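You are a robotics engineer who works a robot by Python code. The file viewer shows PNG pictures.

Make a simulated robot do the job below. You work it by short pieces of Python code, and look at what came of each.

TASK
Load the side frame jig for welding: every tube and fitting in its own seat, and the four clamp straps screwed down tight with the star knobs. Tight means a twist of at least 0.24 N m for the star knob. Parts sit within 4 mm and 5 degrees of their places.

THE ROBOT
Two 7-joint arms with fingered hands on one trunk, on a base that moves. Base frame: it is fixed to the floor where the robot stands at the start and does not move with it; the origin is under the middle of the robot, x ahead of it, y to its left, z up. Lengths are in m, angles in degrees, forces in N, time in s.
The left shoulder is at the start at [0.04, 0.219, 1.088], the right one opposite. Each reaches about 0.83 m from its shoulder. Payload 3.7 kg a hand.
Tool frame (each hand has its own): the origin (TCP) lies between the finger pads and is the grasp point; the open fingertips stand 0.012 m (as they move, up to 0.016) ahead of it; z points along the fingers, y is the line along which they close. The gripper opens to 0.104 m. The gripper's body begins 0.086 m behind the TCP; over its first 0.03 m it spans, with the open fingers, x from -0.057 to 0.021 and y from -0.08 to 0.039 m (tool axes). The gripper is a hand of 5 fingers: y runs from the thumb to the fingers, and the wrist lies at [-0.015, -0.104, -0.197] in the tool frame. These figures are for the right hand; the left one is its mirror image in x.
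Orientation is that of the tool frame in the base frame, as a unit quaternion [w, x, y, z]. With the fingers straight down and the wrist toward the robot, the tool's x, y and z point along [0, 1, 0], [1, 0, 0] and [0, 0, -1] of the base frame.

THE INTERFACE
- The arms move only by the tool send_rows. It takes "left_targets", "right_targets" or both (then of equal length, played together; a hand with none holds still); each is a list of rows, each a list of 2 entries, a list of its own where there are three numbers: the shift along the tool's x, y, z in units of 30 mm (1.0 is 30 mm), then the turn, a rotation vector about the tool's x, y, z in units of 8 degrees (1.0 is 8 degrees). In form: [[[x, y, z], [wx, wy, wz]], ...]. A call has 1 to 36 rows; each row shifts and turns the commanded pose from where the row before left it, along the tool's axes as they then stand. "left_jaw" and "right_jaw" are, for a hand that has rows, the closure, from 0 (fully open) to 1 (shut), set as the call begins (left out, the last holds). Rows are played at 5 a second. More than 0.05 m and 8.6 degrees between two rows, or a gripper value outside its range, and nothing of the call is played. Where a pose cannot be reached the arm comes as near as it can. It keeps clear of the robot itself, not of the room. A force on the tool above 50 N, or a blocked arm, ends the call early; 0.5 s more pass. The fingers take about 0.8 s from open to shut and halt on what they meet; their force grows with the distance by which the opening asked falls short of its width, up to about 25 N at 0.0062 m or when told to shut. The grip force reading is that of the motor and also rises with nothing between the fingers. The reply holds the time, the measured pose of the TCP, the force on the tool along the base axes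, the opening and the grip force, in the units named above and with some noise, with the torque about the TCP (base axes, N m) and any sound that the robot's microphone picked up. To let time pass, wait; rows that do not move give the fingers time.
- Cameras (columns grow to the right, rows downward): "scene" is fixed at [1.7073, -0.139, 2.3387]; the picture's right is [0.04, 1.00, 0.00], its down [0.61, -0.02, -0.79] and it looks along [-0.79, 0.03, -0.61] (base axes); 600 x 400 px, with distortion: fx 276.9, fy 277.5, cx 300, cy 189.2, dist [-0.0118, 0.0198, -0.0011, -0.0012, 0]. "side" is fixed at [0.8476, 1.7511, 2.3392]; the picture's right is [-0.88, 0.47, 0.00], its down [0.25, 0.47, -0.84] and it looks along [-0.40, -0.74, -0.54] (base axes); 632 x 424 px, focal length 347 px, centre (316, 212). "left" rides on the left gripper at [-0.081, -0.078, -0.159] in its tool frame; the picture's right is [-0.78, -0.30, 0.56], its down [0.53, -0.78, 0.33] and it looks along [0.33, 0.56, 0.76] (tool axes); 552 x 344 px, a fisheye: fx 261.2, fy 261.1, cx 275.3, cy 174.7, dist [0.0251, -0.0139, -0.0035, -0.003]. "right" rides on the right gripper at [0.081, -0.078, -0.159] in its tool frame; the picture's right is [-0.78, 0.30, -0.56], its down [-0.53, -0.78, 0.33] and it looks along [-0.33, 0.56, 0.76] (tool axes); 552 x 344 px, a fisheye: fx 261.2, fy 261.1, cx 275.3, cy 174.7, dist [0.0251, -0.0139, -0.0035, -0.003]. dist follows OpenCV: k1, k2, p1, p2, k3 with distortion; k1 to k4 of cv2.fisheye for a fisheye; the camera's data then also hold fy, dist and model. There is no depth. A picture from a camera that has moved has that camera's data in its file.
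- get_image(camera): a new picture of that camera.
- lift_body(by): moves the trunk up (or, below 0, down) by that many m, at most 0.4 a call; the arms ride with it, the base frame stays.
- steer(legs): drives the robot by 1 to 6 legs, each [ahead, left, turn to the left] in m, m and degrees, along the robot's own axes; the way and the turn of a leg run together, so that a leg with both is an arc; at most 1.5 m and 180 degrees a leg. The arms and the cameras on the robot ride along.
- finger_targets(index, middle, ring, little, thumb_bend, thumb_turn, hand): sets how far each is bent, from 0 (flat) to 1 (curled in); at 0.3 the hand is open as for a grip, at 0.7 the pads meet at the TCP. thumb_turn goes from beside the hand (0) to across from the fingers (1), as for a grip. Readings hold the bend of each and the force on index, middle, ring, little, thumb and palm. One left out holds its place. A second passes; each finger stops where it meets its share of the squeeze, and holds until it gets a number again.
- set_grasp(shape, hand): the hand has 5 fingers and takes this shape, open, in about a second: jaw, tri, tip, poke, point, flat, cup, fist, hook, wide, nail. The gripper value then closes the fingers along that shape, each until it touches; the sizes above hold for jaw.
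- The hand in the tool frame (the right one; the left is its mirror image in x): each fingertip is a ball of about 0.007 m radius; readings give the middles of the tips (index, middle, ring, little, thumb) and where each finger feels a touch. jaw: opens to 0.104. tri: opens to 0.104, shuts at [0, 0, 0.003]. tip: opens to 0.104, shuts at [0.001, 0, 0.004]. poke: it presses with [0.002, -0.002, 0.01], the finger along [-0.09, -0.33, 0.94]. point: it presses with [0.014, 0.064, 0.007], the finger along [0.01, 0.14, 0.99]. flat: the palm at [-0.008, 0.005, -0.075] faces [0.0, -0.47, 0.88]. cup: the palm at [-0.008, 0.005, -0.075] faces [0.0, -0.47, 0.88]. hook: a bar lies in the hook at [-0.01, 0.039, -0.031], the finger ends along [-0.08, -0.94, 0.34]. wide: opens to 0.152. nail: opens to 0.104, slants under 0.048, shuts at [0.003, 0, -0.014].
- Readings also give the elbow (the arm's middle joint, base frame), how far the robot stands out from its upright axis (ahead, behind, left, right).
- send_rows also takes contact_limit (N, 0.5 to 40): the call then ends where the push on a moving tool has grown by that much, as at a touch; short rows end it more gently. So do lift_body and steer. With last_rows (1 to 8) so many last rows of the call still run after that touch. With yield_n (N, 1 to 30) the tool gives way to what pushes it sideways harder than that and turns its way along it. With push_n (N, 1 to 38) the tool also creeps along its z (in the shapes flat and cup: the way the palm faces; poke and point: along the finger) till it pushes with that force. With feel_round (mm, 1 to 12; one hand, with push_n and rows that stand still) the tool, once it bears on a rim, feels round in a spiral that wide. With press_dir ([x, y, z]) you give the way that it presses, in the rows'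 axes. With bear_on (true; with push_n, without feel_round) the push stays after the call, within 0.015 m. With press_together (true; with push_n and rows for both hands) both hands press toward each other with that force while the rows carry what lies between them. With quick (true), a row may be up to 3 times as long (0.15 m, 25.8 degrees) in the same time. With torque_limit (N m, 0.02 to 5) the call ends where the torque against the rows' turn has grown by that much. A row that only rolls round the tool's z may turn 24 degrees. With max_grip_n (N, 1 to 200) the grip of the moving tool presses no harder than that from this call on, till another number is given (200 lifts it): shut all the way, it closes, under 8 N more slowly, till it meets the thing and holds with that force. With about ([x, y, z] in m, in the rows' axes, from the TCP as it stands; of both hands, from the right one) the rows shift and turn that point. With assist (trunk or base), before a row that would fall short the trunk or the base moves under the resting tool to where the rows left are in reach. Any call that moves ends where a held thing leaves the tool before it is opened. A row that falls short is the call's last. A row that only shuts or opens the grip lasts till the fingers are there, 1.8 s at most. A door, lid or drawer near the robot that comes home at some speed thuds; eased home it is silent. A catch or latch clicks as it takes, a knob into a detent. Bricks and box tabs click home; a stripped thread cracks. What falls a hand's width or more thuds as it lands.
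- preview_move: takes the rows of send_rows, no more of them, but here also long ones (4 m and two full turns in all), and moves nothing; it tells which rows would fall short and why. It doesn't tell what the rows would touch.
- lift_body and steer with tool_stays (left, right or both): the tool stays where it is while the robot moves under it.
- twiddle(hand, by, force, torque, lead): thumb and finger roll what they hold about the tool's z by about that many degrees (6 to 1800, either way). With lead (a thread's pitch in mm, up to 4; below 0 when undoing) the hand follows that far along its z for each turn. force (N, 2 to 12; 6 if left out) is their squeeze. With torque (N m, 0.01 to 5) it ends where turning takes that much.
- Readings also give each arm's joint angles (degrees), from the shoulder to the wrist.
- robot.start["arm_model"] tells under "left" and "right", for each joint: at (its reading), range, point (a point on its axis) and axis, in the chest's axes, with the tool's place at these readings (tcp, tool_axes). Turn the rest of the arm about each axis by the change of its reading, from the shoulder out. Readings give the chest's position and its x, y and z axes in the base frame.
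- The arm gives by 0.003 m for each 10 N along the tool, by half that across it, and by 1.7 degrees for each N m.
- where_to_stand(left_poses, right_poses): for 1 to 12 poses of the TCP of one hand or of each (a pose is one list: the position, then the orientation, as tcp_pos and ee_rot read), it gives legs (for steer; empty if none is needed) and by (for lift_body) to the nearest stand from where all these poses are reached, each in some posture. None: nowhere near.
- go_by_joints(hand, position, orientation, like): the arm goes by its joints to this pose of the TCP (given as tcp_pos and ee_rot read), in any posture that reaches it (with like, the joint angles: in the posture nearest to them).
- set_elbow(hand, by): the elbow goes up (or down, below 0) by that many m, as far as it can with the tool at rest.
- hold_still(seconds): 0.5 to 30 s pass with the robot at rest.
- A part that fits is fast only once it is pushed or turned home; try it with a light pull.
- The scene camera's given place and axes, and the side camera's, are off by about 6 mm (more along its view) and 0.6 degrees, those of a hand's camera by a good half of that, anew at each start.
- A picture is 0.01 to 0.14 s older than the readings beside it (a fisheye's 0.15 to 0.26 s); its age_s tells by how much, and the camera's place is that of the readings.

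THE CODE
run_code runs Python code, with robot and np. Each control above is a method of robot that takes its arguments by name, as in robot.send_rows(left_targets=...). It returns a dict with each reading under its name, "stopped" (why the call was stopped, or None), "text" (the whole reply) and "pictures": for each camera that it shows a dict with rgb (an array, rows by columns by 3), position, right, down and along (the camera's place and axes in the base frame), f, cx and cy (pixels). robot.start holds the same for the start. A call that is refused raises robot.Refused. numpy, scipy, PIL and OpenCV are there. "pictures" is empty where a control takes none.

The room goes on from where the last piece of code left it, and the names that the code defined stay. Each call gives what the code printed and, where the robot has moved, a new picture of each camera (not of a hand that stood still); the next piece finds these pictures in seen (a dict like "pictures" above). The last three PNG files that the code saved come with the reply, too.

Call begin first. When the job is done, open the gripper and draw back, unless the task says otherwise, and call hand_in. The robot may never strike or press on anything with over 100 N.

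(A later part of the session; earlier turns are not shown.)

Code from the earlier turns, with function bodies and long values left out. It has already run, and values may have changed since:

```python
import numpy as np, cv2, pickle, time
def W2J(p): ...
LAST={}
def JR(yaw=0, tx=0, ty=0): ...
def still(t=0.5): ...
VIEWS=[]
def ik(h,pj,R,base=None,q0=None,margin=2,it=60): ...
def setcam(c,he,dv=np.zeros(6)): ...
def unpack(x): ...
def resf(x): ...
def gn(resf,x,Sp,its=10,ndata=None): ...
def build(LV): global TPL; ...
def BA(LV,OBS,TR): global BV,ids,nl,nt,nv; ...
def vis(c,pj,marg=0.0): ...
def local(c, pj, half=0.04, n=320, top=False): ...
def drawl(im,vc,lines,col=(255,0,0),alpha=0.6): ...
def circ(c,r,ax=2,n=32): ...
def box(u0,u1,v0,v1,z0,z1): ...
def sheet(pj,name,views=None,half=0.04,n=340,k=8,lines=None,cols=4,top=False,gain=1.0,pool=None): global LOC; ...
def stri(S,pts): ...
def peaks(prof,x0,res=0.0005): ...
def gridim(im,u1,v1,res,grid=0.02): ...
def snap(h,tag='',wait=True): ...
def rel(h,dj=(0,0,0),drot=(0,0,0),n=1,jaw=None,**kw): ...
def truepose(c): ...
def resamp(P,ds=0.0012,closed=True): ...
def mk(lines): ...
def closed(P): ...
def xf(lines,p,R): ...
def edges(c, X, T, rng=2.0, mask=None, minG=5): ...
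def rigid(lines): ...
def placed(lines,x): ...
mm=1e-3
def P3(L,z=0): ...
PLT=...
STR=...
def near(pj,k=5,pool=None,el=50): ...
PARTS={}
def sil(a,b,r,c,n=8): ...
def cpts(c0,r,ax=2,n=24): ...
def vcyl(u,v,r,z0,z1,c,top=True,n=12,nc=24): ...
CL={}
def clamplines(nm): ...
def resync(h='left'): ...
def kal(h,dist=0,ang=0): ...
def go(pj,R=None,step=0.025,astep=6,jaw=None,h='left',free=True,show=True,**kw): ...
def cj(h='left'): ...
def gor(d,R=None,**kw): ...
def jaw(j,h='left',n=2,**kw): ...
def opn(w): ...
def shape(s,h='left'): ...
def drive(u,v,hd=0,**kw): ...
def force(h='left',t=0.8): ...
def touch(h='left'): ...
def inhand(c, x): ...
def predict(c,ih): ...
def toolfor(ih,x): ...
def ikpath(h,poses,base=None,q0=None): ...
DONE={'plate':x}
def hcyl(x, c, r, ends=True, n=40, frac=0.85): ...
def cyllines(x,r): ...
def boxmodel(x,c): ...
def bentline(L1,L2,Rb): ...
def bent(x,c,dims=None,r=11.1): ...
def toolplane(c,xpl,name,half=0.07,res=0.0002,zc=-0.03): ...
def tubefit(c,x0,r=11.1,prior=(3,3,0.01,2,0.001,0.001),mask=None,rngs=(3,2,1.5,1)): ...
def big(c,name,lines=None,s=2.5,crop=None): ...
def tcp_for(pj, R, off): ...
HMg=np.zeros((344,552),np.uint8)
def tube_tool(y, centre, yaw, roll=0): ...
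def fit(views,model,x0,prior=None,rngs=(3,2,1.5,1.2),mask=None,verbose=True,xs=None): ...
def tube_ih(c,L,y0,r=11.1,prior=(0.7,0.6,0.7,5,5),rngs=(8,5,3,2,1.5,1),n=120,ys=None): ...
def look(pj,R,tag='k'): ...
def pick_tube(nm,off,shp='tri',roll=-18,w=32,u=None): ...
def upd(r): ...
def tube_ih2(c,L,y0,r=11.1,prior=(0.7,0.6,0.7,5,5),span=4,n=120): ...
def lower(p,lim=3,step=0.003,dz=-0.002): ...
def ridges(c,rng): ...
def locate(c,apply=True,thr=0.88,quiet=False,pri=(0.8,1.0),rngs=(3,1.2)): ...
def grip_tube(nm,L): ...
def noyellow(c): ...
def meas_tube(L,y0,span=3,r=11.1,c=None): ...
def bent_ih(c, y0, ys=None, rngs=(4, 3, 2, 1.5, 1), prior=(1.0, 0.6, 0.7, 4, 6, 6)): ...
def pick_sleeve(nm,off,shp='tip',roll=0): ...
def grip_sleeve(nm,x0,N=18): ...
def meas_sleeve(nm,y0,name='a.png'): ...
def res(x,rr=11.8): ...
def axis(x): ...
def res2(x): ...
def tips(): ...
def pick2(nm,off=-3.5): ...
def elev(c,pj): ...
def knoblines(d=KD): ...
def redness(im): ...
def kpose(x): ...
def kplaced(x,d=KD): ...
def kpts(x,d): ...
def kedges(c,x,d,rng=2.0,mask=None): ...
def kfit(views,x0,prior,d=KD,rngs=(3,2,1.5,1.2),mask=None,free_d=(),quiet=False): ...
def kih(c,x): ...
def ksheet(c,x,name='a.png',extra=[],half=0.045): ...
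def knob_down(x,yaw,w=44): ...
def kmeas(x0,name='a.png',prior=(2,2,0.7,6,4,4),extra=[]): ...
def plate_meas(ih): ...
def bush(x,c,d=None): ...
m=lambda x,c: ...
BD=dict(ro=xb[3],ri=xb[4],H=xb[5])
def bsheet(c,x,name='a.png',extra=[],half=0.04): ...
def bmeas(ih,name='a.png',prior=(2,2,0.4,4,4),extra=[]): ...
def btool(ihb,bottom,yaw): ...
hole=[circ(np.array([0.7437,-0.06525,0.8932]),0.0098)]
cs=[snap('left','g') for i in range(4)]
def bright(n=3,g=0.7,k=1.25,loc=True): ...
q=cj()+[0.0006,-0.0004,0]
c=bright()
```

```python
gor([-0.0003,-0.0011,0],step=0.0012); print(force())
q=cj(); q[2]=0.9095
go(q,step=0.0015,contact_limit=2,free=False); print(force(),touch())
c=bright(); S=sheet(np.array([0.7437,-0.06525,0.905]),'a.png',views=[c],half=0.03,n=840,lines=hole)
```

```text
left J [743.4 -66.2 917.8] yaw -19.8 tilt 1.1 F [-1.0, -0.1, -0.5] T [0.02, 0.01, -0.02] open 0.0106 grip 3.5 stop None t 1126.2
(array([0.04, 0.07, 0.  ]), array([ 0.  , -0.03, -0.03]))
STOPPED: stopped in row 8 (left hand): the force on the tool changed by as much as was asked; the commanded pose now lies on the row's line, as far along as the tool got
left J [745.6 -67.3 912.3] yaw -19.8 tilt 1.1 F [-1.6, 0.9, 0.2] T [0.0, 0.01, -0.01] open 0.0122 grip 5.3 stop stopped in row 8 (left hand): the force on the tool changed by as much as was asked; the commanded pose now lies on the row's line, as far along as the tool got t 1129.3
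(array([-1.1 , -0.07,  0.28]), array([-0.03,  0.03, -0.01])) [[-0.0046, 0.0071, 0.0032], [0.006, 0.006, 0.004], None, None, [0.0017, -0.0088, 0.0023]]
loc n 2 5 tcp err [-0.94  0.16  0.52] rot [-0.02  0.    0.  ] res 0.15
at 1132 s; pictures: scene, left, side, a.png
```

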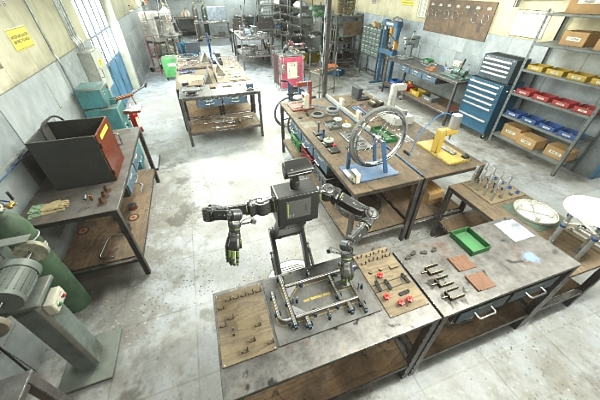

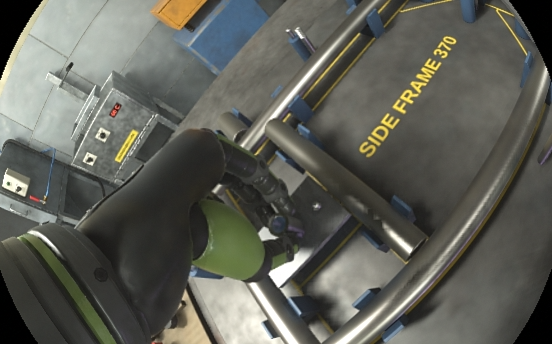

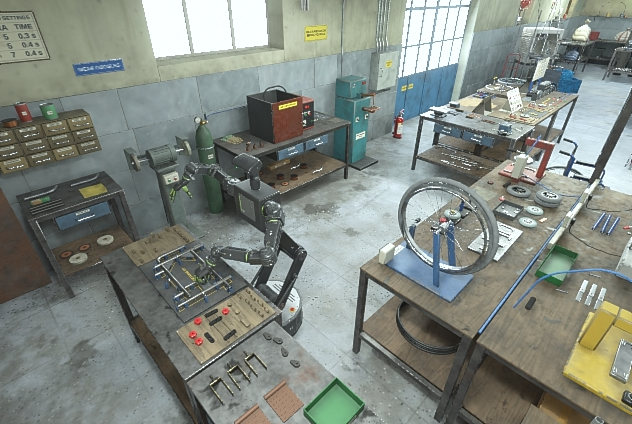

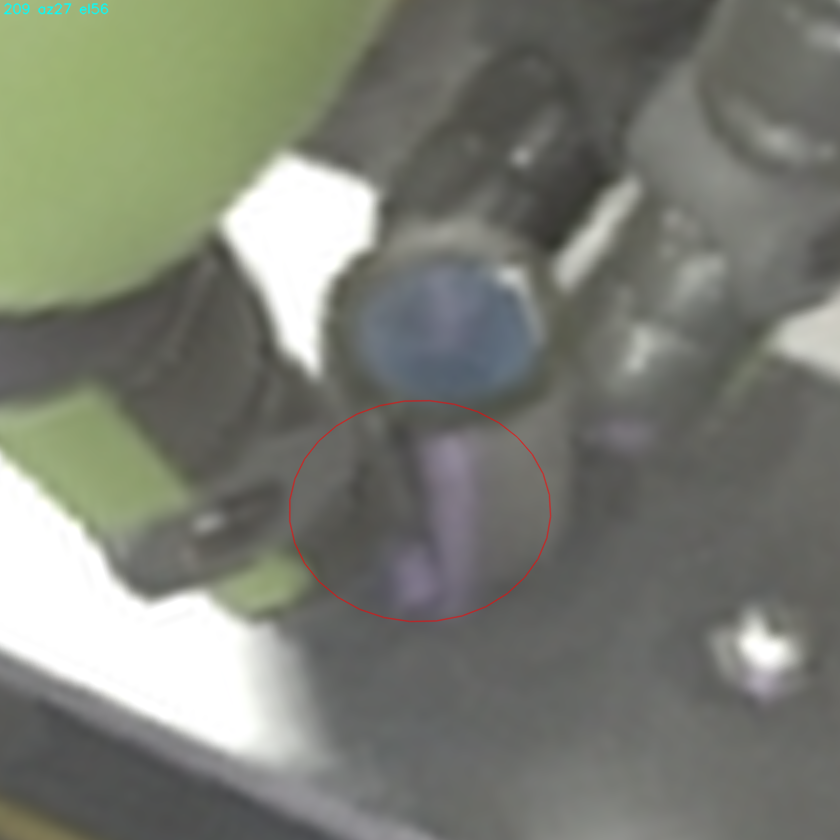

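```python
gor([-0.0011,0.0007,0],step=0.0013); print(force())
q=cj(); q[2]=0.908
go(q,step=0.0015,contact_limit=2,free=False); print(force(),touch())
jaw(opn(17)); jaw(opn(27)); print(touch())
gor([0,0,0.025],step=0.004,contact_limit=3); gor([0,0.0,0.025])
c=snap('left','v'); locate(c)
go([0.77,-0.10,0.965],JR(-70)); c2=snap('left','v'); locate(c2)
x=fit([c,c2],rigid(PLT),DONE['plate'],prior=(3,3,3,3,3,3),mask=HMg); DONE['plate']=x
xb=fit([c,c2],lambda x,c: bush(x,c,dict(BD,H=21)),[743.7,-65.3,914,0,0],prior=(3,3,3,4,4),mask=HMg); DONE['bush']=xb
sheet(np.array([0.7437,-0.0653,0.9]),'a.png',views=[c,c2],half=0.045,n=560,lines=placed(PLT,x)+[[q] for q in bush(xb,c)[0][:64]],cols=2)
```

```text
left J [744.3 -65.7 911.5] yaw -19.8 tilt 1.1 F [0.7, 0.6, -0.7] T [0.01, -0.01, 0.01] open 0.0122 grip 4.3 stop None t 1132.3
(array([ 0.32, -0.18,  0.3 ]), array([ 0.  , -0.03, -0.04]))
STOPPED: stopped in row 4 (left hand): the force on the tool changed by as much as was asked; the commanded pose now lies on the row's line, as far along as the tool got
left J [744.  -65.7 911.8] yaw -19.8 tilt 1.1 F [-0.1, -1.4, 1.3] T [0.02, -0.01, 0.0] open 0.0121 grip 4.9 stop stopped in row 4 (left hand): the force on the tool changed by as much as was asked; the commanded pose now lies on the row's line, as far along as the tool got t 1134.4
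(array([ 0.04, -0.28,  0.64]), array([0.01, 0.01, 0.02])) [[-0.0054, 0.0067, 0.0041], [0.0059, 0.0056, 0.0043], None, None, [0.0015, -0.0085, 0.0029]]
open 0.0171 grip 0.1 ff [0.0, 0.0, 0.0, 0.0, 0.0, 0.0] F [-0.7, -0.1, -1.2] tips [[-8.2, 14.6, 3.8], [8.8, 16.5, 4.1], [25.0, -7.2, -58.2], [36.1, -8.3, -64.6], [0.7, -15.5, 2.6]]
open 0.0276 grip 0.0 ff [0.0, 0.0, 0.0, 0.0, 0.1, 0.1] F [-0.4, 0.2, -0.1] tips [[-8.9, 20.9, 3.7], [8.7, 20.7, 3.9], [24.6, -7.1, -54.8], [36.3, -8.1, -62.2], [0.1, -20.6, 3.1]]
None
left J [744.1 -66.2 935. ] yaw -19.8 tilt 1.1 F [-0.2, -0.8, 0.0] T [0.0, 0.01, 0.02] open 0.0276 grip 0.1 stop None t 1139.5
left J [742.8 -64.1 961. ] yaw -19.8 tilt 1.1 F [-0.6, -0.6, 0.2] T [-0.02, 0.0, 0.0] open 0.0275 grip 0.1 stop None t 1140.3
loc n 1 5 tcp err [-0.72  0.68 -0.17] rot [-0.    0.02  0.02] res 0.42
left J [ 770.5 -101.1  964.5] yaw -70.3 tilt 0.3 F [0.0, 0.5, 0.2] T [-0.04, 0.0, 0.0] open 0.0275 grip 0.1 stop None t 1143.3
loc n 83 5 tcp err [ 0.49  0.57 -0.46] rot [ 0.03  0.   -0.04] res 0.03
fit [743.95 -66.09 893.22  -0.23  -0.12   0.8 ] n 519 med 0.23
fit [744.42 -65.8  914.26  -1.71   2.68] n 160 med 0.26
at 1144 s; pictures: scene, left, side, a.png
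```

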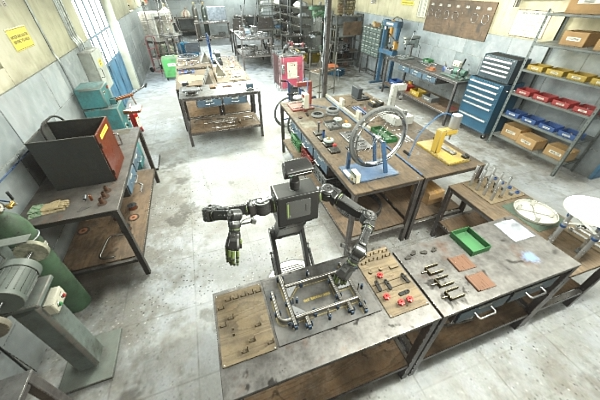

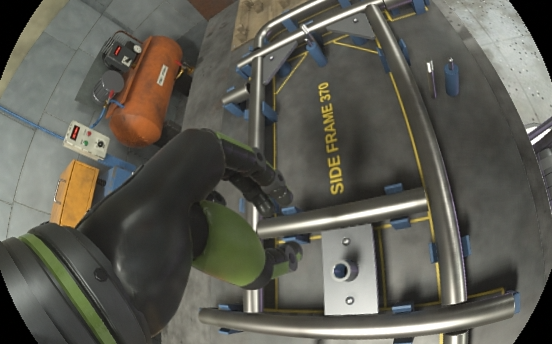

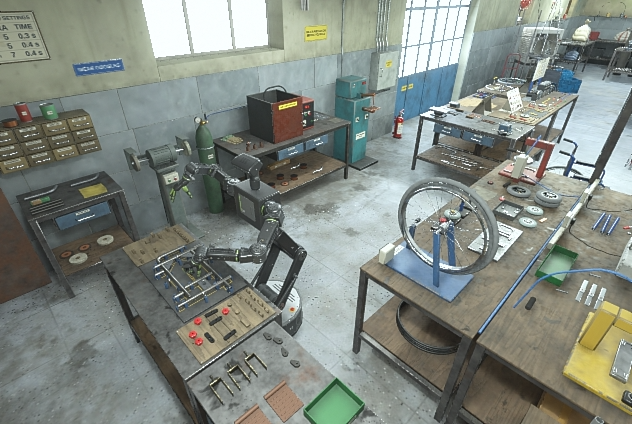

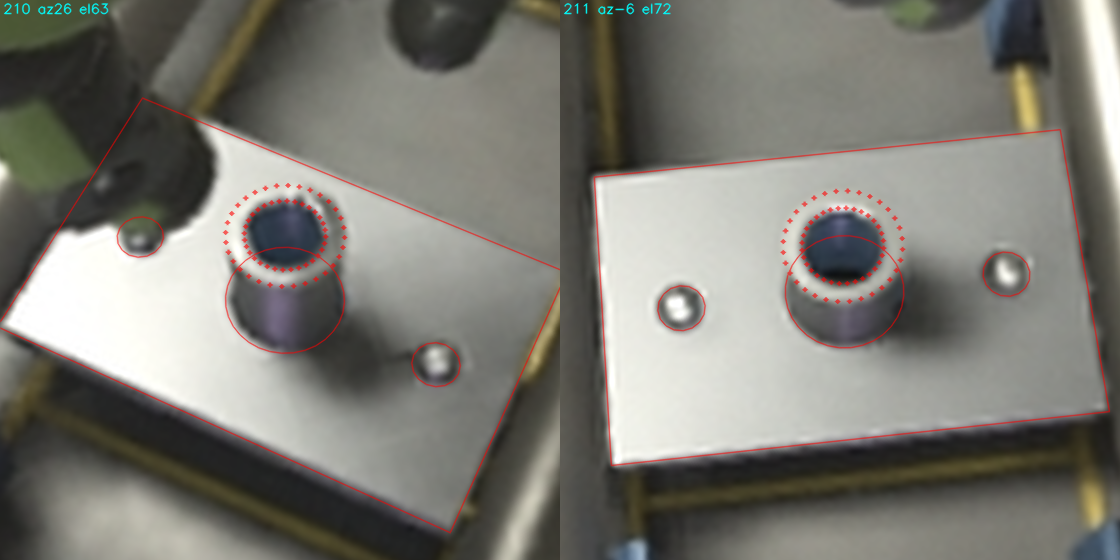

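```python
import itertools
def best(pj,yaw,us=(0.222,),hds=(-30,-15,0,15,30),dvs=np.arange(-0.55,0.3,0.1),q0=None):
    out=[]
    for u,hd,dv in itertools.product(us,hds,dvs):
        q,e=ik('left',np.array(pj),JR(yaw),base=[u,pj[1]+dv,1.21,hd],q0=q0)
        if e<0.5: out.append((hd,round(pj[1]+dv,2),np.round(q).astype(int).tolist()))
    return out
print([(j['range']) for j in robot.start['arm_model']['left']['joints']] if 'joints' in robot.start['arm_model']['left'] else robot.start['arm_model']['left'])
for o in best([0.825,0.199,0.878],90,q0=np.array([66,32,-85,100,40,-113,128.])): print(o)
```

```text
{'at': [93.77, 40.01, -35.13, 83.26, 58.37, -115.33, 23.63], 'range': [[-66.0, 170.0], [-23.0, 147.0], [-147.0, 147.0], [2.0, 144.0], [-164.0, 164.0], [-115.0, 115.0], [-172.0, 172.0]], 'point': [[0.0376, 0.15, 0.0008], [0.0376, 0.2186, 0.0008], [0.1103, 0.2797, 0.0058], [0.2862, 0.4137, 0.0342], [0.3383, 0.3935, 0.1121], [0.4181, 0.3213, 0.2796], [0.4513, 0.3213, 0.2358]], 'axis': [[0.0, -1.0, -0.0005], [-0.0679, -0.0005, 0.9977], [-0.7642, -0.6429, -0.0524], [0.5637, -0.6261, -0.5387], [-0.401, 0.3627, -0.8412], [-0.3193, -0.916, -0.2428], [-0.6045, -0.0005, 0.7966]], 'slides': [False, False, False, False, False, False, False], 'tcp': [0.5232, 0.3064, 0.0827], 'tool_axes': [[-0.0001, 1.0, 0.0005], [1.0, 0.0001, 0.0033], [0.0033, 0.0005, -1.0]]}
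(-30, np.float64(-0.35), [56, 88, -84, 63, 64, -71, 107])
(-30, np.float64(-0.25), [57, 86, -80, 78, 58, -83, 121])
(-30, np.float64(-0.15), [59, 78, -78, 86, 57, -95, 132])
(-30, np.float64(-0.05), [62, 67, -77, 88, 56, -106, 140])
(-30, np.float64(0.05), [66, 53, -79, 83, 58, -112, 148])
(-30, np.float64(0.15), [72, 37, -86, 72, 63, -113, 153])
(-30, np.float64(0.25), [74, 18, -86, 51, 62, -113, 151])
(-15, np.float64(-0.35), [65, 64, -78, 51, 50, -79, 100])
(-15, np.float64(-0.25), [65, 61, -77, 66, 48, -91, 113])
(-15, np.float64(-0.15), [65, 54, -76, 73, 47, -101, 123])
(-15, np.float64(-0.05), [66, 42, -76, 72, 47, -109, 131])
(-15, np.float64(0.05), [69, 28, -78, 65, 48, -112, 137])
(-15, np.float64(0.15), [73, 11, -82, 48, 51, -111, 139])
(0, np.float64(-0.35), [75, 28, -79, 13, 45, -71, 85])
(0, np.float64(-0.25), [72, 33, -80, 44, 43, -88, 104])
(0, np.float64(-0.15), [72, 27, -80, 51, 43, -97, 114])
(0, np.float64(-0.05), [72, 16, -80, 49, 42, -103, 121])
(0, np.float64(0.05), [73, 0, -80, 36, 42, -104, 124])
at 1144 s; pictures: none, as the robot has not moved
```

```python
def ssheet(c,x,name='a.png',extra=[],half=0.05):
    return sheet(np.array(x[:3])*mm,name,views=[c],half=half,n=640,lines=placed(STR,x)+list(extra))
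def strap_down(nm,side,off,dz=3.2,w=32,roll=0):
    x=np.array(PARTS[nm],float); h=x[3]+side*90; R=JR(h,roll)
    pj=np.array([x[0]+off*np.cos(np.radians(x[3])),x[1]+off*np.sin(np.radians(x[3])),x[2]-dz])
    pg=tcp_for(pj*mm,R,[0,0,3.5])
    go(pg+[0,0,0.08],R,jaw=opn(w)); go(pg+[0,0,0.022],R,step=0.012)
    c=snap('left','g'); locate(c); x1=fit([c],rigid(STR),x,prior=(3,3,0.01,3)); print(inhand(c,x1[:4])[0]*1e3)
    go(pg+np.r_[(x1-x)[:2],0]*mm*0.5,step=0.004,contact_limit=2.5); print(force(),touch())
    c=snap('left','g'); locate(c); x1=fit([c],rigid(STR),x1,prior=(3,3,0.01,3)); print(inhand(c,x1[:4])[0]*1e3); ssheet(c,x1); return x1
go([0.72,-0.08,0.985],JR(-70))
drive(0.222,0.08,0); drive(0.222,0.08,-15)
print(ik('left',np.array([0.822,0.137,0.879]),JR(-96)))
x1=strap_down('s3',-1,5)
```

```text
left J [719.9 -80.4 985.2] yaw -70.1 tilt 0.2 F [0.5, -0.6, 0.7] T [0.01, 0.0, 0.01] open 0.0275 grip 0.1 stop None t 1145.3
base [ 0.2234  0.083  -0.1297] None
base [  0.2223   0.0724 -14.9297] None
(array([ 68.9,  38.3, -74.9,  59.4, 109.9, -67.5, -70.4]), np.float64(0.1))
left J [821.5 138.4 959.5] yaw -96.2 tilt 0.4 F [-0.5, 0.5, -0.7] T [0.01, -0.02, 0.03] open 0.0325 grip 0.0 stop None t 1151.8
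left J [823.  135.6 899.4] yaw -96.2 tilt 0.4 F [0.2, 0.0, -0.3] T [-0.02, -0.02, 0.0] open 0.0325 grip 0.0 stop None t 1153.5
loc n 15 0 tcp err [-0.07 -0.01  0.22] rot [-0.01  0.   -0.  ] res 0.04
fit [817.23 137.58 878.42  -6.15] n 115 med 0.2
[-5.9567 -1.2158 21.5727]
left J [820.5 136.6 881.1] yaw -96.2 tilt 0.3 F [0.2, -1.0, 1.3] T [-0.02, 0.0, -0.01] open 0.0322 grip 0.0 stop None t 1155.9
(array([-0.14, -0.11,  1.79]), array([-0.05,  0.06, -0.01])) [[-0.0133, 0.024, 0.0115], None, None, None, None]
loc n 11 0 tcp err [-0.86 -0.04  0.37] rot [-0.01  0.01 -0.01] res 0.02
fit [816.79 137.83 878.42  -7.09] n 71 med 0.23
[-2.9319 -0.9404  2.938 ]
at 1157 s; pictures: scene, right, left, side, a.png
```

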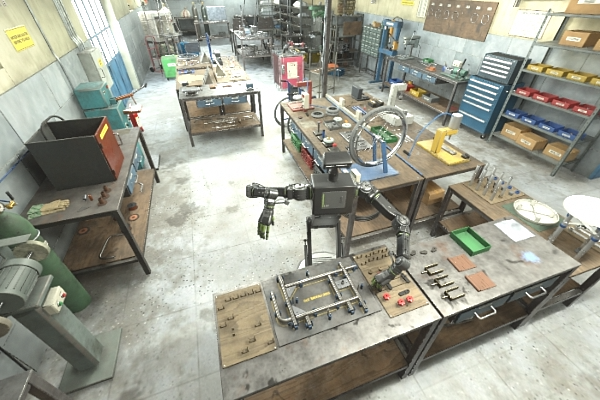

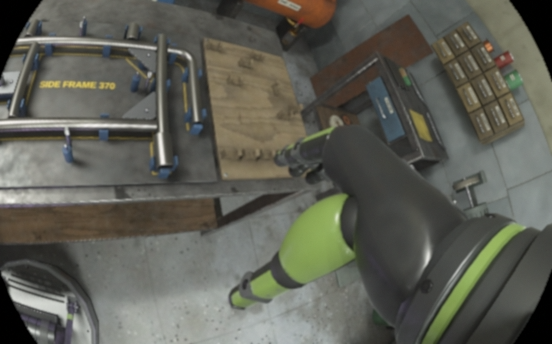

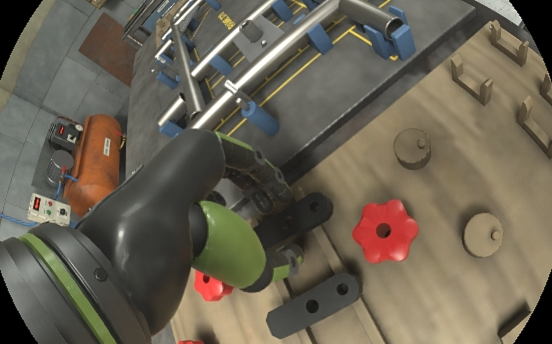

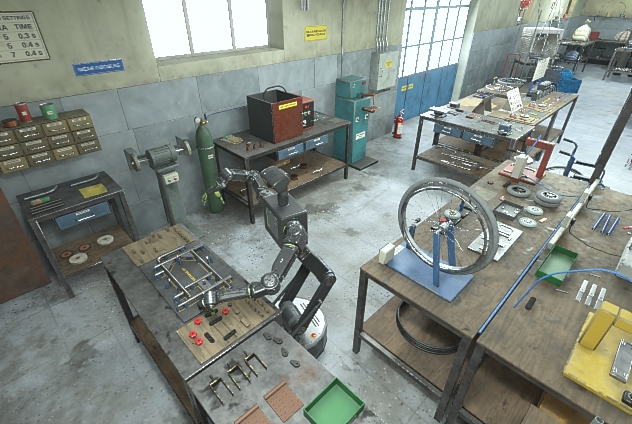

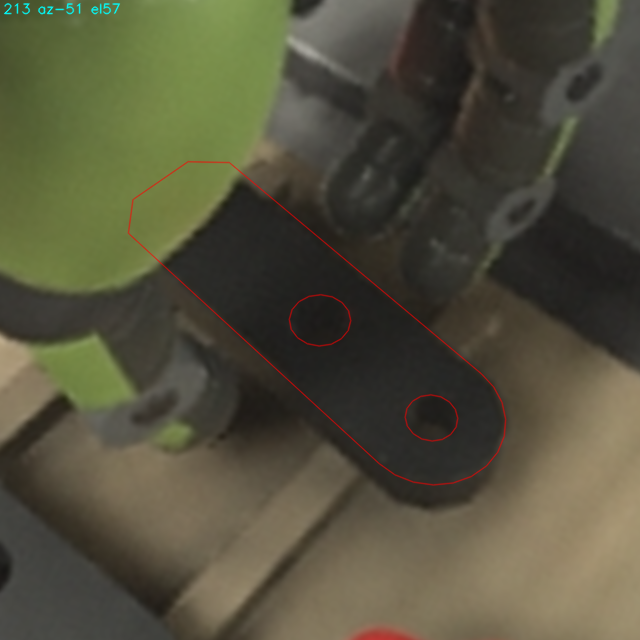

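```python
gor([0,0,0.002],step=0.002)
q=cj(); go([0.8243,0.1370,0.8812],step=0.002); go([0.8243,0.1370,0.8785],step=0.0015,contact_limit=2,free=False); print(force(),touch())
c=snap('left','g'); locate(c); x1=fit([c],rigid(STR),x1,prior=(3,3,0.01,3)); print(inhand(c,x1[:4])[0]*1e3)
def strap_grip(x1,N=12):
    jaw(opn(26)); jaw(1.0,max_grip_n=N,n=3); still(0.8); print(tips()[[0,1,4]],touch(),force())
    c=bright(2,1,1); x=fit([c],rigid(STR),x1,prior=(3,3,0.01,3)); ih=inhand(c,x[:4]); print(ih[0]*1e3); return x,ih
x2,ih=strap_grip(x1); ssheet(VIEWS[-1],x2)
```

```text
left J [820.7 136.2 880.7] yaw -96.2 tilt 0.4 F [0.2, -0.5, -0.6] T [0.0, 0.02, 0.01] open 0.0322 grip 0.0 stop None t 1157.6
left J [823.3 137.3 880.2] yaw -96.2 tilt 0.4 F [-0.2, -0.7, -1.4] T [0.02, 0.01, -0.02] open 0.0331 grip 0.2 stop None t 1158.2
left J [824.2 135.6 879.4] yaw -96.2 tilt 0.4 F [0.8, 0.1, 0.0] T [-0.01, 0.0, -0.02] open 0.0331 grip 0.0 stop None t 1159.0
(array([-0.04,  0.03, -0.2 ]), array([-0.  ,  0.02,  0.01])) None
loc n 11 0 tcp err [ 0.08  0.01 -0.04] rot [ 0. -0.  0.] res 0.04
fit [817.07 137.57 878.42  -6.89] n 92 med 0.25
[-7.3808 -1.2896  0.9128]
open 0.0277 grip 0.2 ff [0.1, 0.0, 0.1, 0.1, 0.0, 0.1] F [0.0, -0.4, -0.3] tips [[-8.9, 19.6, 4.8], [8.6, 19.9, 3.9], [24.6, -7.1, -54.8], [36.7, -8.0, -60.2], [0.1, -21.5, 2.7]]
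open 0.0183 grip 11.9 ff [5.2, 5.1, 0.0, 0.0, 10.1, 0.0] F [-1.5, -0.6, 0.1] tips [[-8.8, 16.3, 4.5], [9.0, 16.7, 3.2], [25.6, -6.7, -62.9], [35.9, -6.5, -67.7], [0.7, -15.9, 3.1]]
[[ -8.8  16.3   4.5]
 [  9.   16.7   3.2]
 [  0.7 -15.9   3.1]] [[-0.0092, 0.0108, 0.0045], [0.0097, 0.0104, 0.003], None, None, [0.0002, -0.0104, 0.0026]] (array([-0.15,  0.47, -0.08]), array([0.03, 0.02, 0.01]))
loc n 12 0 tcp err [ 0.14 -0.17  0.16] rot [-0.   -0.    0.01] res 0.05
fit [817.6  138.26 878.42  -5.53] n 94 med 0.22
[-6.9117 -2.1884  1.0137]
at 1166 s; pictures: scene, left, side, a.png
```

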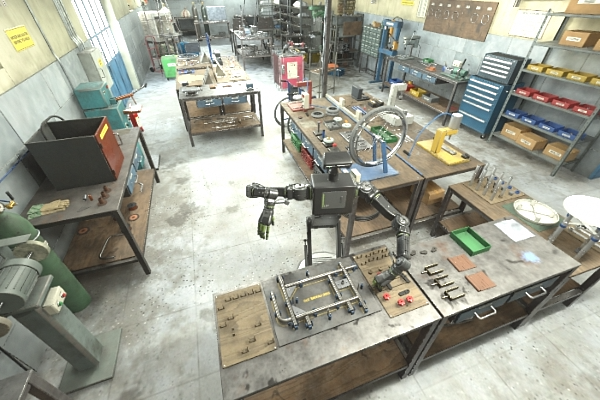

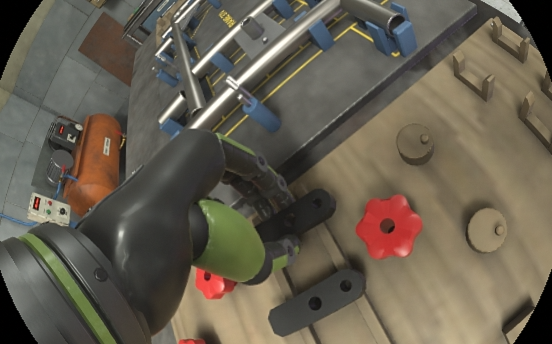

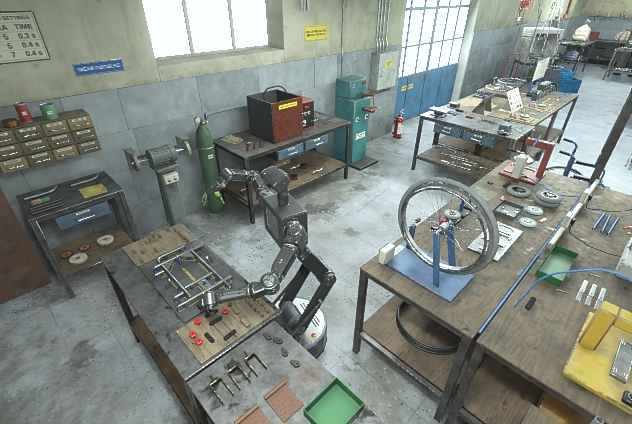

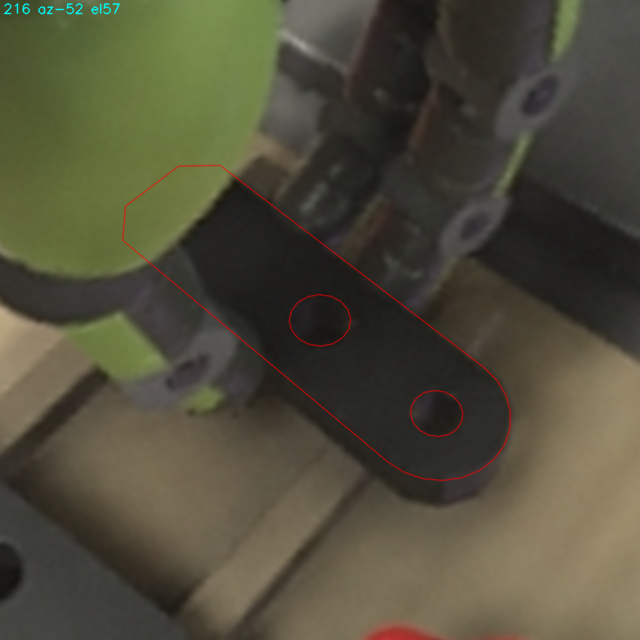

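```python
def smeas(ih,name='a.png',prior=(2,2,0.3,3,1.5,1.5),extra=[],n=3,half=0.05):
    c=bright(n,0.6,1.3); xp=predict(c,ih)
    x=fit([c],rigid(STR),xp,prior=prior,rngs=(2.5,2,1.5,1.2)); ih2=inhand(c,x); print('in hand',np.round(ih2[0]*1e3,1),touch())
    ssheet(c,x,name,extra,half); return x,ih2
gor([0,0,0.03],step=0.004); print(force(),touch())
x3,ih=smeas(ih)
x3b=fit([VIEWS[-1]],rigid(STR),x3,prior=(3,3,3,3,4,4)); print(inhand(VIEWS[-1],x3b)[0]*1e3)
```

```text
left J [823.8 137.  908.6] yaw -96.2 tilt 0.4 F [0.3, -0.1, -0.9] T [0.0, -0.01, 0.0] open 0.0186 grip 12.2 stop None t 1168.5
(array([ 0.04,  0.2 , -1.01]), array([ 0.02, -0.01,  0.02])) [[-0.0086, 0.0096, 0.0031], [0.0087, 0.0099, 0.0032], None, None, [0.0011, -0.0112, 0.0033]]
loc n 18 0 tcp err [-0.78 -0.26  0.99] rot [-0.03  0.01 -0.01] res 0.02
fit [817.22 138.63 908.53  -6.47   1.74  -0.38] n 126 med 0.39
in hand [-6.  -1.1  1. ] [[-0.009, 0.0115, 0.0038], [0.0088, 0.0095, 0.0037], None, None, [-0.0004, -0.0111, 0.003]]
fit [817.09 138.12 907.59  -6.93   3.31   0.58] n 104 med 0.25
[-6.0864 -0.5653  1.981 ]
at 1171 s; pictures: scene, left, side, a.png
```

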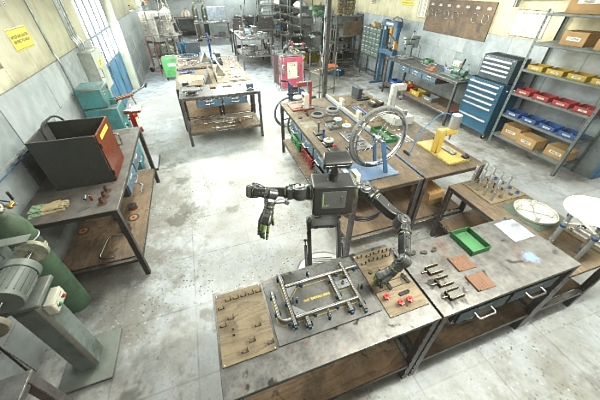

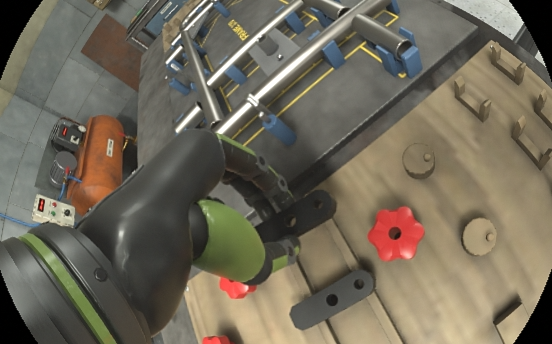

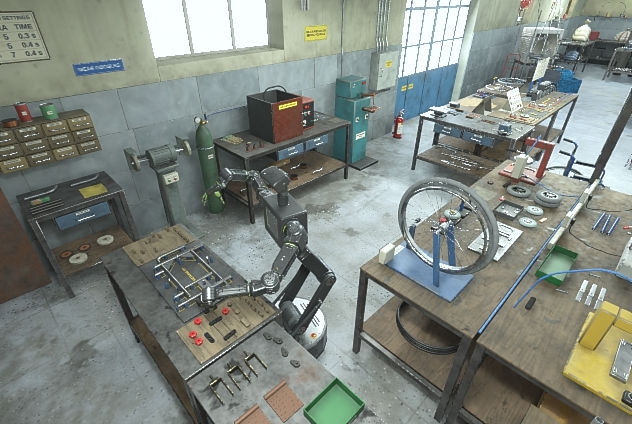

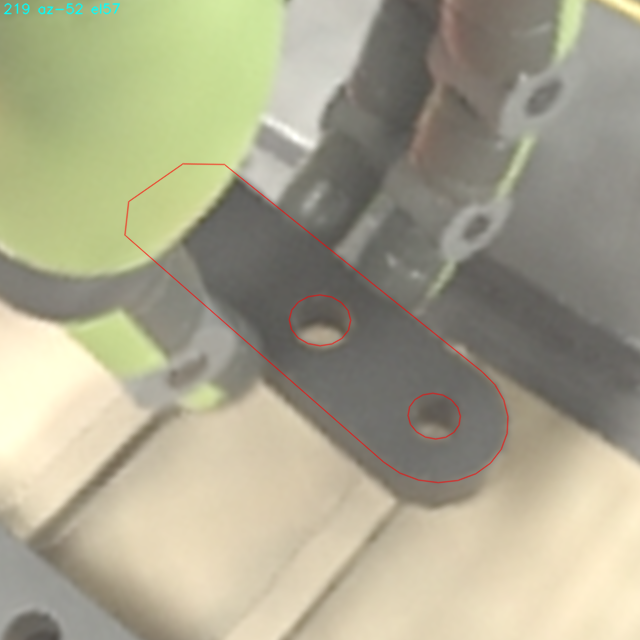

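```python
gor([0,0,0.075],step=0.012)
go([0.66,0.10,0.99],JR(-100))
drive(0.222,0.08,0); drive(0.215,-0.38,0); print(cj(),touch())
def ctarget(nm,z=909.0):
    he,st=CL[nm]; return np.array([st[0],st[1],z,np.degrees(np.arctan2(st[1]-he[1],st[0]-he[0])),0,0])
def clines(nm):
    he,st=CL[nm]; return [circ(np.array([st[0],st[1],922.5])*mm,0.004),circ(np.array([he[0],he[1],913])*mm,0.003),circ(np.array([he[0],he[1],901])*mm,0.0079)]
tg=ctarget('C3'); print(tg)
p,R=toolfor(ih,tg); print(p)
go(p+[0,0,0.08],R); go(p+[0,0,0.0275],R,step=0.008)
x4,ih4=smeas(ih,extra=clines('C3'))
```

```text
left J [825.5 136.6 983.3] yaw -96.2 tilt 0.4 F [-0.4, -0.3, -0.2] T [-0.06, -0.01, 0.01] open 0.0186 grip 11.6 stop None t 1172.9
left J [659.9  99.8 991.2] yaw -100.3 tilt 0.3 F [-0.7, 0.1, -1.0] T [0.0, 0.0, -0.01] open 0.0189 grip 11.4 stop None t 1175.1
base [0.2205 0.085  0.2703] None
base [ 0.2085 -0.3803 -0.0297] None
[ 0.6282 -0.2475  0.9901] [[-0.0077, 0.0111, 0.003], [0.008, 0.0095, 0.0027], None, None, [0.0005, -0.0106, 0.0026]]
[ 625.7884 -238.7812  909.       -0.3036    0.        0.    ]
[ 0.6318 -0.2399  0.9101]
left J [ 633.6 -239.8  990.4] yaw -90.0 tilt 1.6 F [-0.6, -1.2, -0.7] T [-0.03, 0.01, -0.03] open 0.0194 grip 12.1 stop None t 1181.7
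left J [ 632.  -238.3  937.6] yaw -89.9 tilt 1.5 F [-0.2, 0.0, -1.4] T [0.0, -0.02, 0.0] open 0.0189 grip 11.7 stop None t 1183.8
loc n 5 0 tcp err [-0.57  0.   -0.22] rot [-0.    0.01  0.  ] res 0.02
fit [ 625.74 -237.74  935.94   -0.2     1.06    0.57] n 124 med 0.32
in hand [-5.7 -1.   1.1] [[-0.0093, 0.0109, 0.0025], [0.0098, 0.011, 0.0037], None, None, [-0.0001, -0.0113, 0.0038]]
at 1185 s; pictures: scene, right, left, side, a.png
```

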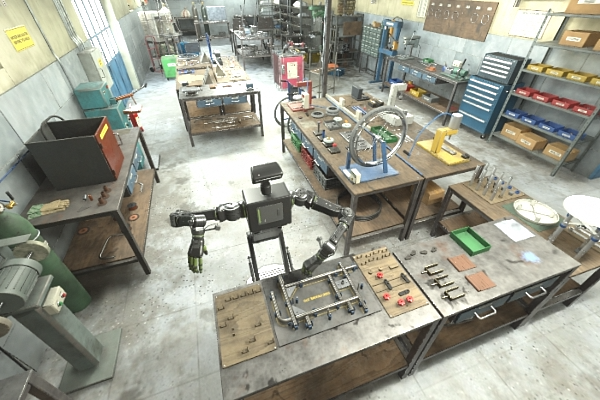

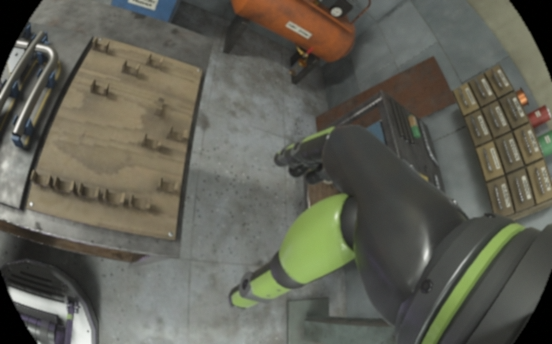

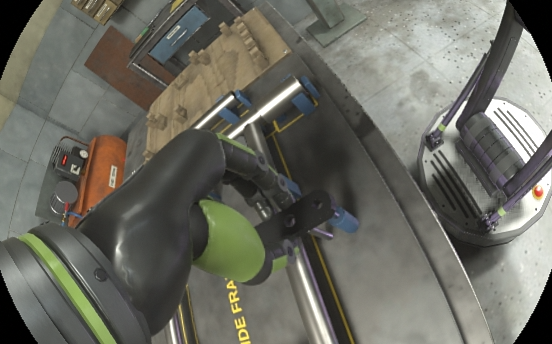

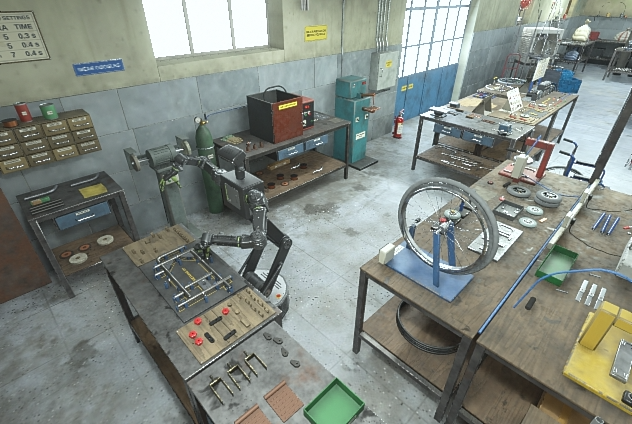

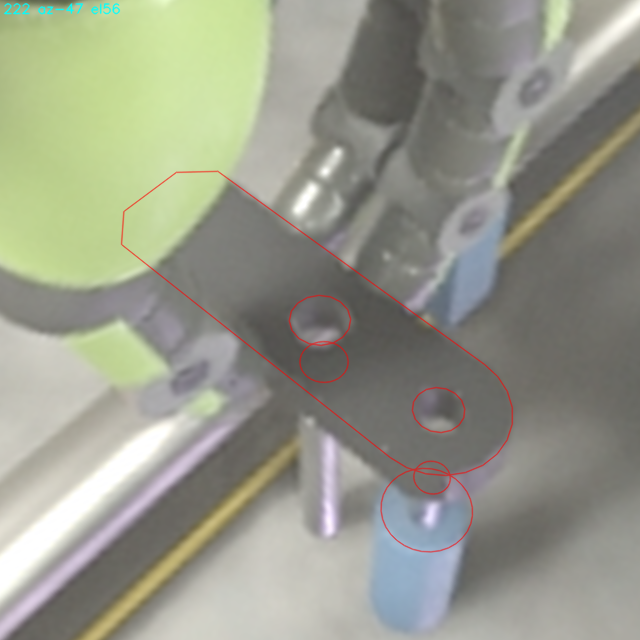

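```python
def clampmodel(nm):
    he,st=CL[nm]
    def m(x,c):
        cam=W2J(np.array(c['position']))*1e3; X=[];T=[]
        for (u,v,r,z0,z1) in [(he[0],he[1],7.9,865,897),(st[0],st[1],st[2],865,897)]:
            p0=np.array([u+x[0],v+x[1]]); az=np.arctan2(*(cam[:2]-p0)[::-1])
            for s_ in (1,-1):
                a=az+s_*np.arccos(r/np.linalg.norm(cam[:2]-p0)); zz=np.linspace(z0,z1,14)
                X.append(np.c_[0*zz+p0[0]+r*np.cos(a),0*zz+p0[1]+r*np.sin(a),zz]); T.append(np.tile([0,0,1.],(14,1)))
            a=az+np.linspace(-1.1,1.1,14 if r>5 else 6); X.append(np.c_[p0[0]+r*np.cos(a),p0[1]+r*np.sin(a),0*a+863]); T.append(np.c_[-np.sin(a),np.cos(a),0*a])
        return np.vstack(X)*mm,np.vstack(T)
    return m
def clampfit(c,nm): return fit([c],clampmodel(nm),[0,0],prior=(1,1),rngs=(2.5,2,1.5,1.2))
dl=clampfit(VIEWS[-1],'C3'); print('strap - stud',x4[:2]-CL['C3'][1][:2]-dl)
sheet(np.array([0.615,-0.2387,0.89]),'a.png',views=[VIEWS[-1]],half=0.04,n=640,lines=[[q] for q in clampmodel('C3')(dl,VIEWS[-1])[0]])
```

```text
fit [0.18 0.93] n 76 med 0.22
strap - stud [-0.222   0.1112]
at 1185 s; pictures: a.png
```

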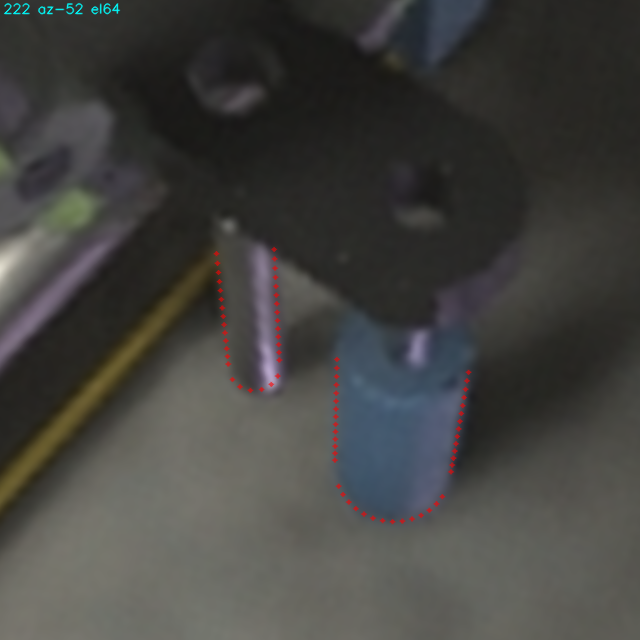

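```python
def srel(ih,nm,name='a.png'):
    x,ih2=smeas(ih,name,extra=clines(nm)); dl=clampfit(VIEWS[-1],nm); e=x[:2]-CL[nm][1][:2]-dl; print('strap - stud',np.round(e,2),'yaw err',round((x[3]-ctarget(nm)[3]+180)%360-180,1),'top z',round(x[2],1)); return e,x,ih2
q=cj()
go(q+[0,0,-0.029],step=0.002,contact_limit=2.5,free=False); print(force(),touch())
e,x5,ih5=srel(ih4,'C3')
```

```text
STOPPED: stopped in row 17 (left hand): the force on the tool changed by as much as was asked; the commanded pose now lies on the row's line, as far along as the tool got
left J [ 632.3 -239.6  910.9] yaw -89.9 tilt 1.5 F [0.4, 1.9, 1.1] T [0.07, 0.01, 0.0] open 0.0189 grip 12.0 stop stopped in row 17 (left hand): the force on the tool changed by as much as was asked; the commanded pose now lies on the row's line, as far along as the tool got t 1189.3
(array([1.39, 0.81, 0.74]), array([ 0.01, -0.03,  0.01])) [[-0.0091, 0.0112, 0.0027], [0.0093, 0.0118, 0.0039], None, None, [-0.0005, -0.0104, 0.0036]]
loc n 13 0 tcp err [0.32 0.   0.14] rot [ 0.   -0.01  0.  ] res 0.02
fit [ 625.62 -240.38  910.1    -0.3     1.58    0.22] n 114 med 0.33
in hand [-6.5  0.7  1.1] [[-0.0093, 0.011, 0.003], [0.0091, 0.0109, 0.0041], None, None, [-0.0006, -0.0103, 0.0027]]
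fit [-0.21 -0.47] n 55 med 0.19
strap - stud [ 0.04 -1.13] yaw err 0.0 top z 910.1
at 1192 s; pictures: scene, left, side, a.png
```

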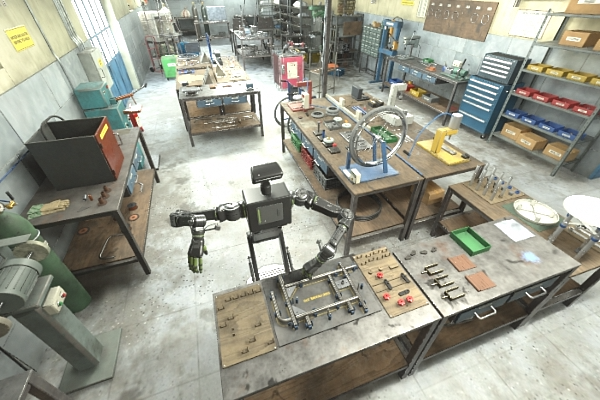

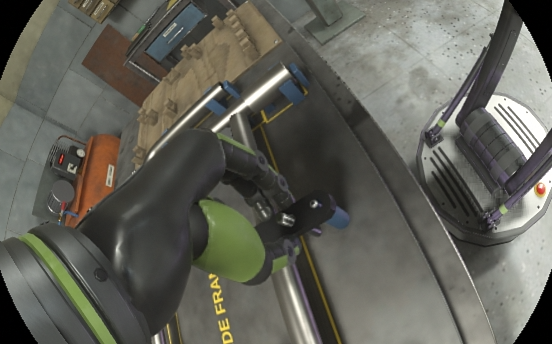

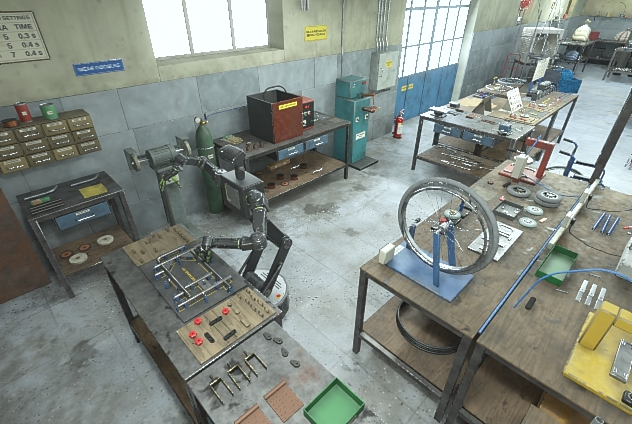

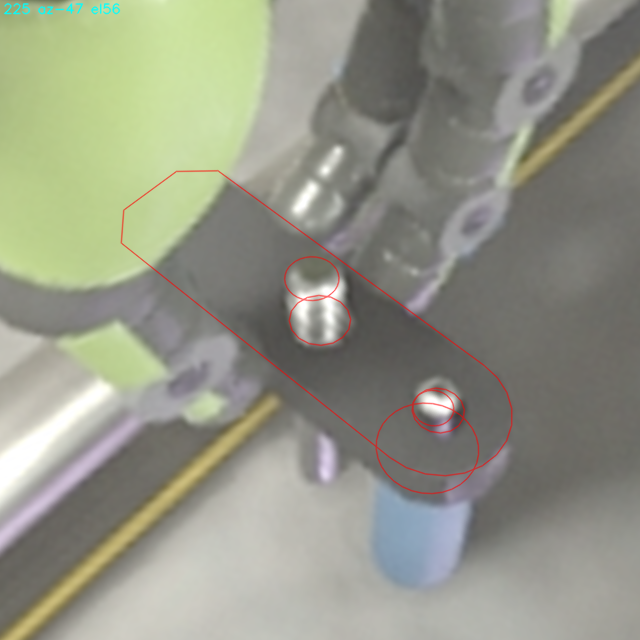

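```python
def strap_release(nm):
    jaw(opn(24)); jaw(opn(33)); print(force(),touch())
    gor([0,0,0.03],step=0.005,contact_limit=3); gor([0,0,0.03])
    c=bright(2,0.7,1.2); x=fit([c],rigid(STR),ctarget(nm),prior=(2,2,0.01,3,0.01,0.01),mask=HMg); DONE['strap'+nm]=x; ssheet(c,x,extra=clines(nm))
strap_release('C3')
for o in best([0.8817,-0.2187,0.912],-90,hds=(-27,),dvs=[-0.1,0,0.1]): print(o)
for o in best([0.8817,-0.2187,0.912],90,hds=(-30,-15),q0=np.array([66,32,-85,100,40,-113,128.])): print(o)
```

```text
open 0.021 grip 0.1 ff [0.1, 0.1, 0.0, 0.0, 0.2, 0.0] F [0.7, 0.4, -0.1] tips [[-8.6, 17.9, 3.6], [8.4, 18.3, 4.7], [25.6, -3.5, -65.0], [36.8, -5.9, -70.6], [0.1, -18.2, 2.9]]
open 0.0328 grip 0.0 ff [0.0, 0.0, 0.0, 0.1, 0.0, 0.0] F [0.9, 0.4, 0.2] tips [[-9.9, 22.4, 4.3], [9.7, 23.8, 4.3], [25.1, -8.3, -56.5], [37.3, -8.1, -62.9], [0.3, -25.1, 2.8]]
(array([ 0.02, -0.11, -0.3 ]), array([ 0.02,  0.  , -0.01])) None
left J [ 632.7 -239.4  940.7] yaw -89.9 tilt 1.5 F [0.2, 0.4, -0.1] T [0.01, -0.01, 0.01] open 0.0332 grip 0.0 stop None t 1196.5
left J [ 634.8 -239.2  971.2] yaw -89.9 tilt 1.5 F [-1.0, 0.2, 0.0] T [0.02, -0.01, 0.02] open 0.0332 grip 0.1 stop None t 1197.3
loc n 4 0 tcp err [-0.68  0.   -0.24] rot [-0.01  0.02  0.  ] res 0.03
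fit [ 625.29 -240.31  909.      0.14    0.     -0.  ] n 108 med 0.21
(-27, -0.32, [66, 56, -68, 58, 113, -69, -71])
(-27, -0.22, [69, 45, -70, 57, 107, -66, -62])
(-27, -0.12, [73, 30, -72, 46, 103, -64, -58])
(-30, np.float64(-0.77), [63, 78, -78, 43, 58, -76, 94])
(-30, np.float64(-0.67), [63, 78, -76, 63, 55, -88, 109])
(-30, np.float64(-0.57), [65, 71, -75, 72, 54, -98, 120])
(-30, np.float64(-0.47), [68, 61, -75, 73, 53, -107, 129])
(-30, np.float64(-0.37), [71, 48, -77, 68, 54, -112, 136])
(-30, np.float64(-0.27), [76, 32, -82, 55, 57, -113, 139])
(-30, np.float64(-0.17), [79, 7, -83, 21, 54, -107, 131])
(-15, np.float64(-0.77), [77, 42, -76, 8, 47, -71, 80])
(-15, np.float64(-0.67), [73, 50, -77, 45, 46, -89, 102])
(-15, np.float64(-0.57), [73, 44, -77, 54, 46, -99, 112])
(-15, np.float64(-0.47), [74, 34, -76, 53, 45, -105, 120])
(-15, np.float64(-0.37), [75, 19, -77, 43, 44, -108, 124])
at 1198 s; pictures: scene, left, side, a.png
```

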